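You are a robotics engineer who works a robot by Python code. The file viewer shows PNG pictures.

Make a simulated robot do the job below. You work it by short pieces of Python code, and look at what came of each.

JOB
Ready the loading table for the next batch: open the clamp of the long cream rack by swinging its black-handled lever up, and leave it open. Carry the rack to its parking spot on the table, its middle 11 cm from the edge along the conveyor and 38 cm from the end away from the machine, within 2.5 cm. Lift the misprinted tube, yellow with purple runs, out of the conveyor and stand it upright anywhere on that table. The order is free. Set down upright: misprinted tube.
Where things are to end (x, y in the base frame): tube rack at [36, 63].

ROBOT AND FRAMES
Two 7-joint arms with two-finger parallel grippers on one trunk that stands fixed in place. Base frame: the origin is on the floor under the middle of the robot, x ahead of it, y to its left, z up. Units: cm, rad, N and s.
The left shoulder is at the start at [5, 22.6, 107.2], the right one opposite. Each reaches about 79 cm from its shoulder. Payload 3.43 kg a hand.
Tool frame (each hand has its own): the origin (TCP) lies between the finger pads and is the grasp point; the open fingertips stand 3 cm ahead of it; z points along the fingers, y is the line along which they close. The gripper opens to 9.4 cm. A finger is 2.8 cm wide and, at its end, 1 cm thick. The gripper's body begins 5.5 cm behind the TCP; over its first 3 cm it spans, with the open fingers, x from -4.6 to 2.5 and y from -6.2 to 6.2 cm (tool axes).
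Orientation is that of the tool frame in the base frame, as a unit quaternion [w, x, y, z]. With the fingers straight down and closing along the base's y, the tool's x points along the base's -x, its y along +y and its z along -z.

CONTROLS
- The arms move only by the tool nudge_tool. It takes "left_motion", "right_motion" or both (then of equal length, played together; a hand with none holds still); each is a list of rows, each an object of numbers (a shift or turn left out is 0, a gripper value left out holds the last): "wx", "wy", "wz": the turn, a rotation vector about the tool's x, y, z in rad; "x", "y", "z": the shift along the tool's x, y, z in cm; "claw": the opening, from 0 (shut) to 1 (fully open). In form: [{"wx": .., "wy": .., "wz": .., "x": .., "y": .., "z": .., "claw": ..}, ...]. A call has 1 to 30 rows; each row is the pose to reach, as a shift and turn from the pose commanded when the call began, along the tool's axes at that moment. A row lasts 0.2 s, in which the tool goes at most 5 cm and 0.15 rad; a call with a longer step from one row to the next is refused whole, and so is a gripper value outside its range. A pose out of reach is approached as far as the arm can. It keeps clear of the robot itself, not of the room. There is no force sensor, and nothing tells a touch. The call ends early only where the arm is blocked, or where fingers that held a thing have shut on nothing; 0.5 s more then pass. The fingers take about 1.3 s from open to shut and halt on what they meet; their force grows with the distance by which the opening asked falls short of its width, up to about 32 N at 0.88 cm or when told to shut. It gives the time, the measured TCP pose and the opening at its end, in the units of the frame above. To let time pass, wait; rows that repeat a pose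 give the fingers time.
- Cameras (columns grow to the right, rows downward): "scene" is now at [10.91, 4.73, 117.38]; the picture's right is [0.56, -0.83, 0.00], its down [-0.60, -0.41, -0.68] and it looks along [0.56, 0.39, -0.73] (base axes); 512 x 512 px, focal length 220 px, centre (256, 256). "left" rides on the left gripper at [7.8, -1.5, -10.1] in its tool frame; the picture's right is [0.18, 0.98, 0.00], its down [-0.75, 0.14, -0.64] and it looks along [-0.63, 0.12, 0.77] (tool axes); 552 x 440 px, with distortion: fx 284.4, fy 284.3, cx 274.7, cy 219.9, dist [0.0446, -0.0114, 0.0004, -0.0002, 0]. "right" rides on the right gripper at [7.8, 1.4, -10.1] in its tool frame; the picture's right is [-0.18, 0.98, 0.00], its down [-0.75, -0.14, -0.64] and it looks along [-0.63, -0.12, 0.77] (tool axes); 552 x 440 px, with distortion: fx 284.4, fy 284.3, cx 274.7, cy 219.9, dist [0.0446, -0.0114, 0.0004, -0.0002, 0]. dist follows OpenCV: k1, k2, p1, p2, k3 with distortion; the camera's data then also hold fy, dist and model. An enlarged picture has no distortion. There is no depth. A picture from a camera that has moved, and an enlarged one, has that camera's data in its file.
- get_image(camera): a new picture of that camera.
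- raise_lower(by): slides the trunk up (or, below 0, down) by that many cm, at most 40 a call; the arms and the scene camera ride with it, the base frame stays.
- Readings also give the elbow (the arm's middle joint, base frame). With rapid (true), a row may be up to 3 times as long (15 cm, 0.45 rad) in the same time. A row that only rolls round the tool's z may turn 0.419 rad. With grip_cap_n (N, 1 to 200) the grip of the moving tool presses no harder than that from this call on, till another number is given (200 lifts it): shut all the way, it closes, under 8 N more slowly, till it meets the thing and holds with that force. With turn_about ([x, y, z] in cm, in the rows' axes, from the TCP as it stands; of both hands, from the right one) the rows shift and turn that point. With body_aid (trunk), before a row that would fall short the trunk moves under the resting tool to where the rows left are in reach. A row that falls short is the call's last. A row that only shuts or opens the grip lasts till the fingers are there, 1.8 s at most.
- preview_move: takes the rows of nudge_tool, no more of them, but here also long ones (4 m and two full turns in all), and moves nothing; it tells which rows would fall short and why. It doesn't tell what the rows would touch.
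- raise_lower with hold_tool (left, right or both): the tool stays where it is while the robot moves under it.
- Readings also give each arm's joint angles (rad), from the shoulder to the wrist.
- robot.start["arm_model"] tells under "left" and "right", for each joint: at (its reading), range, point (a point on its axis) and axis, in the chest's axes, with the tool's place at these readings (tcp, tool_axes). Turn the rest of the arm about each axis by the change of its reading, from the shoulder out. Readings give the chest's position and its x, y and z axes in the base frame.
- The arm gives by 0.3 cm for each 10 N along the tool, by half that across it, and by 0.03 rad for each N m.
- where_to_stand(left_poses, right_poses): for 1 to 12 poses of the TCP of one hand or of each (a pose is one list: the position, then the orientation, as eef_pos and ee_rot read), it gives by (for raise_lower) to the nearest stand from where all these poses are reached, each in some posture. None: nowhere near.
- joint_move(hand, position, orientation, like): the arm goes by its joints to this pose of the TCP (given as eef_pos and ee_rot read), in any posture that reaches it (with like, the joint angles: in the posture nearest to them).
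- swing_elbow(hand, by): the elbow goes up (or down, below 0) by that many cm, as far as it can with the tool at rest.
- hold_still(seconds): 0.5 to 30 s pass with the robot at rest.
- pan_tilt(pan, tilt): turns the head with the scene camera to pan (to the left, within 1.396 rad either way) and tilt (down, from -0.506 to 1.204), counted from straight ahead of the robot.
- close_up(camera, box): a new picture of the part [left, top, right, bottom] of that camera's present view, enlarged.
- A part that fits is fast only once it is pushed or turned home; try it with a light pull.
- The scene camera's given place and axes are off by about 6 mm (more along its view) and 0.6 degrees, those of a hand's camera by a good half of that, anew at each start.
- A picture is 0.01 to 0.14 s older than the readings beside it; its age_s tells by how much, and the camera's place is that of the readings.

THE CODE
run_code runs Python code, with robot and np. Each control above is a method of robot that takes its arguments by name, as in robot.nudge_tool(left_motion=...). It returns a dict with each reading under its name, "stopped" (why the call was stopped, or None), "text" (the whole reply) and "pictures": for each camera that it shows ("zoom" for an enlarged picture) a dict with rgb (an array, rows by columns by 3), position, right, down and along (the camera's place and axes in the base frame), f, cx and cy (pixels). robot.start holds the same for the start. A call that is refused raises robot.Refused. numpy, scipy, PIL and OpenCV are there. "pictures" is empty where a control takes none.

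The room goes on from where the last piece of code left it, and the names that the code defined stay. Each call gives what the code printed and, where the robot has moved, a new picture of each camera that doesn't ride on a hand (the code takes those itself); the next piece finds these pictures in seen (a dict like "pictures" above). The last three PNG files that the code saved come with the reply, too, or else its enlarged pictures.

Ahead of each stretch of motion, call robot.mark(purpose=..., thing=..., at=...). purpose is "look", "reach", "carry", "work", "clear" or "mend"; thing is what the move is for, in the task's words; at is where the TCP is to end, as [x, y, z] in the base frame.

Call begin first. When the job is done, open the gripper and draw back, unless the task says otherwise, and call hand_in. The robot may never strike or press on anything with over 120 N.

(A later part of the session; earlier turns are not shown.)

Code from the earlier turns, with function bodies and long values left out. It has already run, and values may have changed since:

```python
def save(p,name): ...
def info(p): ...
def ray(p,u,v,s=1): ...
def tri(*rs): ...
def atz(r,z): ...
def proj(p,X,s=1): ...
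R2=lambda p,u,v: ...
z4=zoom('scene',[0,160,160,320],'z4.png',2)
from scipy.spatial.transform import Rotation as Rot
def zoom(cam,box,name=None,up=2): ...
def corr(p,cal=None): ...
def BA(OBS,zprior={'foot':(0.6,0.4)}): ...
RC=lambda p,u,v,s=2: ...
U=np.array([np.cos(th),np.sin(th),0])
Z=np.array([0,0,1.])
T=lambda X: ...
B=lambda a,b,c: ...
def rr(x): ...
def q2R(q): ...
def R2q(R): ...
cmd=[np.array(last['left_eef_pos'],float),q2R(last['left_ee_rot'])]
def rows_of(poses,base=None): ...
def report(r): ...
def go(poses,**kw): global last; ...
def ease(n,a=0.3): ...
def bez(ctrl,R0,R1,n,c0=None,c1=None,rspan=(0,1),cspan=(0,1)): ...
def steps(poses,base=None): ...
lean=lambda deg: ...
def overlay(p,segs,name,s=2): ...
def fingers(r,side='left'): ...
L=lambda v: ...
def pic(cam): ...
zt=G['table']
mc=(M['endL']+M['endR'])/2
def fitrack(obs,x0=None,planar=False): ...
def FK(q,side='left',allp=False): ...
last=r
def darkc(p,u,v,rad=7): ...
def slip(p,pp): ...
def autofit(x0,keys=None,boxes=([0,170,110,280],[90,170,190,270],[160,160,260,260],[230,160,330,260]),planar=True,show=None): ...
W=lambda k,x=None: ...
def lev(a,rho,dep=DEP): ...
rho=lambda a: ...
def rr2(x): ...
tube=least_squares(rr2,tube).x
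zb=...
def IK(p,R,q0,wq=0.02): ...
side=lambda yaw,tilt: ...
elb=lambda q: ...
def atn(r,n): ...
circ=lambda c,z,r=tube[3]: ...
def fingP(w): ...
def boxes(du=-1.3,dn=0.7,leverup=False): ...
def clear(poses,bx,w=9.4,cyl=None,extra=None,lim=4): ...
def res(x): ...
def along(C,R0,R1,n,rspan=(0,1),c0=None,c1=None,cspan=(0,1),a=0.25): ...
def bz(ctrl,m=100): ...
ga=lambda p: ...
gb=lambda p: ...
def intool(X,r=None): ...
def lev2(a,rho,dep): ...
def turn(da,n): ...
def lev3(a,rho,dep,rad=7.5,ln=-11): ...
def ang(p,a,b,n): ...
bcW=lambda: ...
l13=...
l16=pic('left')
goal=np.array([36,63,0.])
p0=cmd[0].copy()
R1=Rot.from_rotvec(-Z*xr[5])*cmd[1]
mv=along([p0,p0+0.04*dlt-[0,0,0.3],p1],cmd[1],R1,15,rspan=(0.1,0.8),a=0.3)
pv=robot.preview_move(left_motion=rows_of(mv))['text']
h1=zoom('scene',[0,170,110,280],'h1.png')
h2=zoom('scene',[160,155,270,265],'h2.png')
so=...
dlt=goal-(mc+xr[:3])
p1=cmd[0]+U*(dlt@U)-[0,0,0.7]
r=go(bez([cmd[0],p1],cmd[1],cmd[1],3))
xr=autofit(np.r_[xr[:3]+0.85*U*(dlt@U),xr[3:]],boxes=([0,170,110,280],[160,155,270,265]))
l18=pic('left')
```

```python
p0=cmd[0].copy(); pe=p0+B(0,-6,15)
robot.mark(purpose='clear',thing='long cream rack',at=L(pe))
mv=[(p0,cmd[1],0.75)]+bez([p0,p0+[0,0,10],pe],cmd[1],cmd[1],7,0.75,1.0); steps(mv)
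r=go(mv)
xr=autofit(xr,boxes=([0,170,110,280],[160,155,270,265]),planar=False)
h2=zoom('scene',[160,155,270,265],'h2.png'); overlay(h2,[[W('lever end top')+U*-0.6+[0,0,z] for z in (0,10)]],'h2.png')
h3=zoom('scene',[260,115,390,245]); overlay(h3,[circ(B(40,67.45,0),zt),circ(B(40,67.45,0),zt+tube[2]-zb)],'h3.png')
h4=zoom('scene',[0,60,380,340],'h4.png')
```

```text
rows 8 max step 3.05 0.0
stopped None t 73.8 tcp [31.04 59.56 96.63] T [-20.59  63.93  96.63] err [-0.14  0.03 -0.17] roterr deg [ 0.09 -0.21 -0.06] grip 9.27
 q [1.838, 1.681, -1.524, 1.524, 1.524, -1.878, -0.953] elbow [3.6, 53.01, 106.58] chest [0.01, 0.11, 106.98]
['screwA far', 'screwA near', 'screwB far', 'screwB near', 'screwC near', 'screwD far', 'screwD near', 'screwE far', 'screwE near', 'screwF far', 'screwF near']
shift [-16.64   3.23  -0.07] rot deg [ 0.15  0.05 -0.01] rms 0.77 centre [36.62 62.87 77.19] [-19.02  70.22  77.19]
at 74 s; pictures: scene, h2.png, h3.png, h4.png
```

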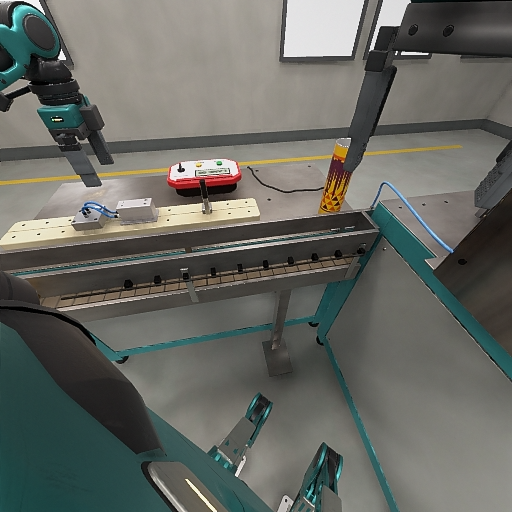

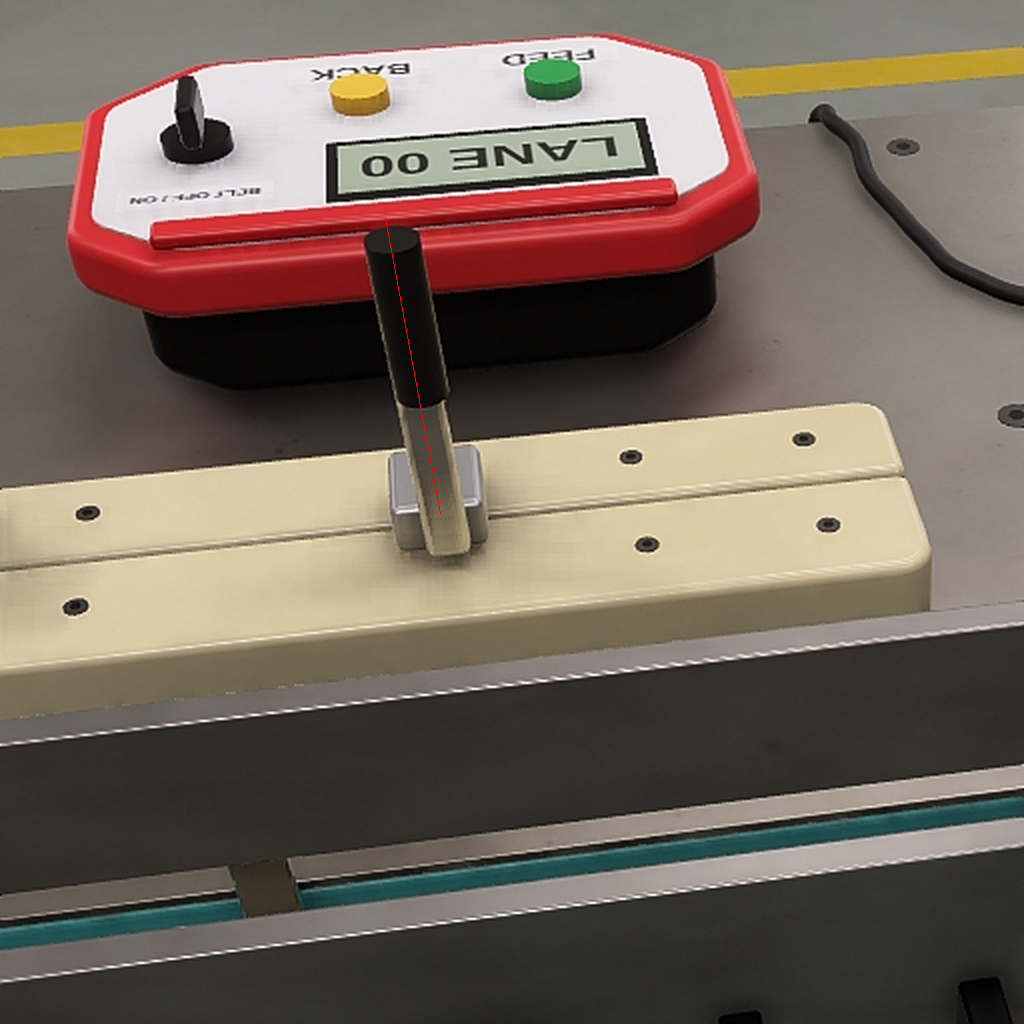

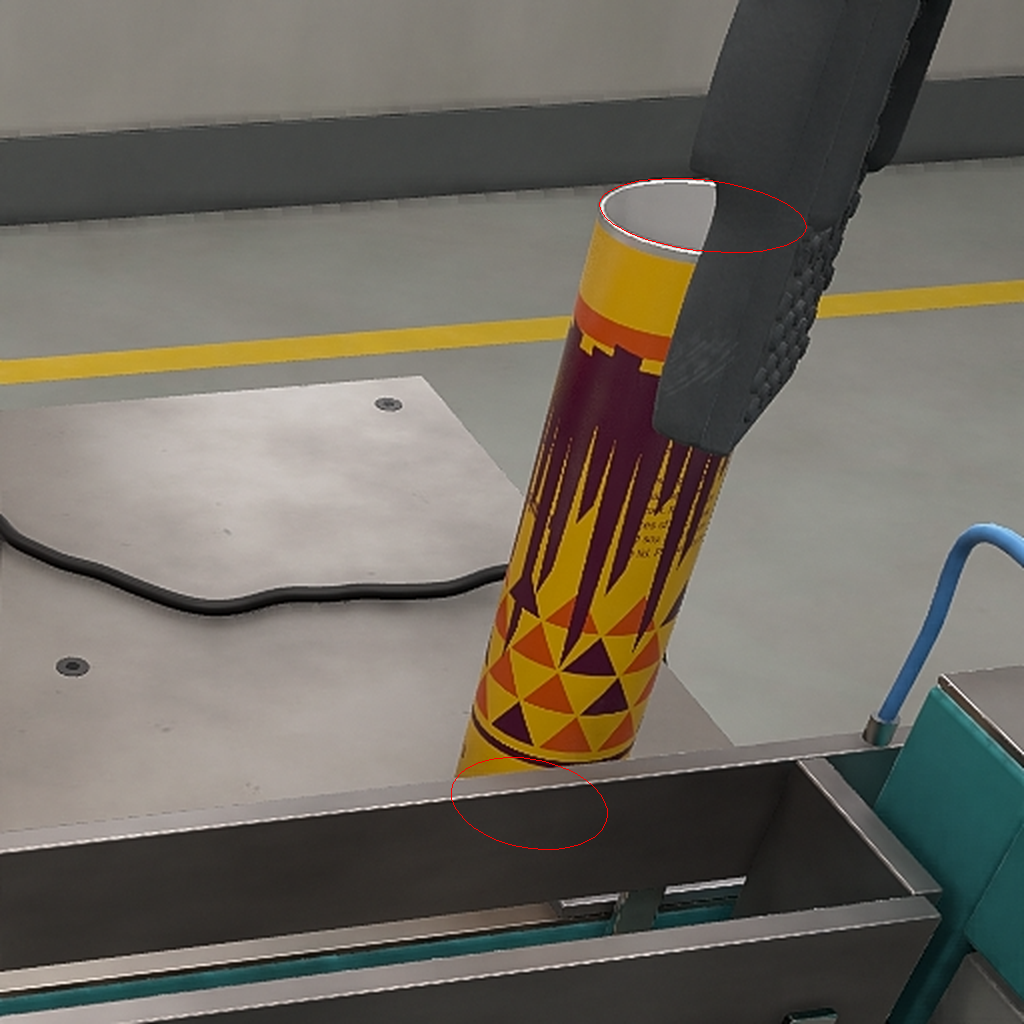

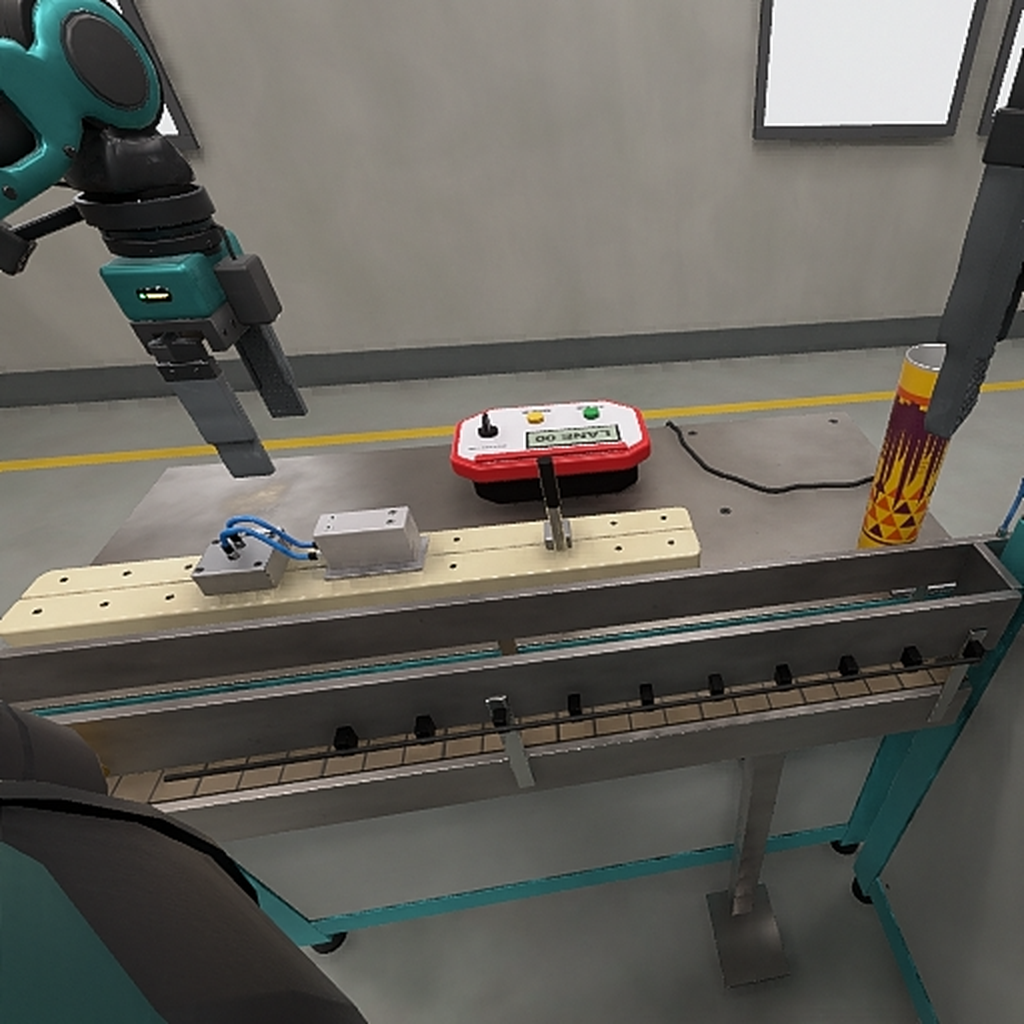

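Request:
hand_in()

```text
Handed in.
```

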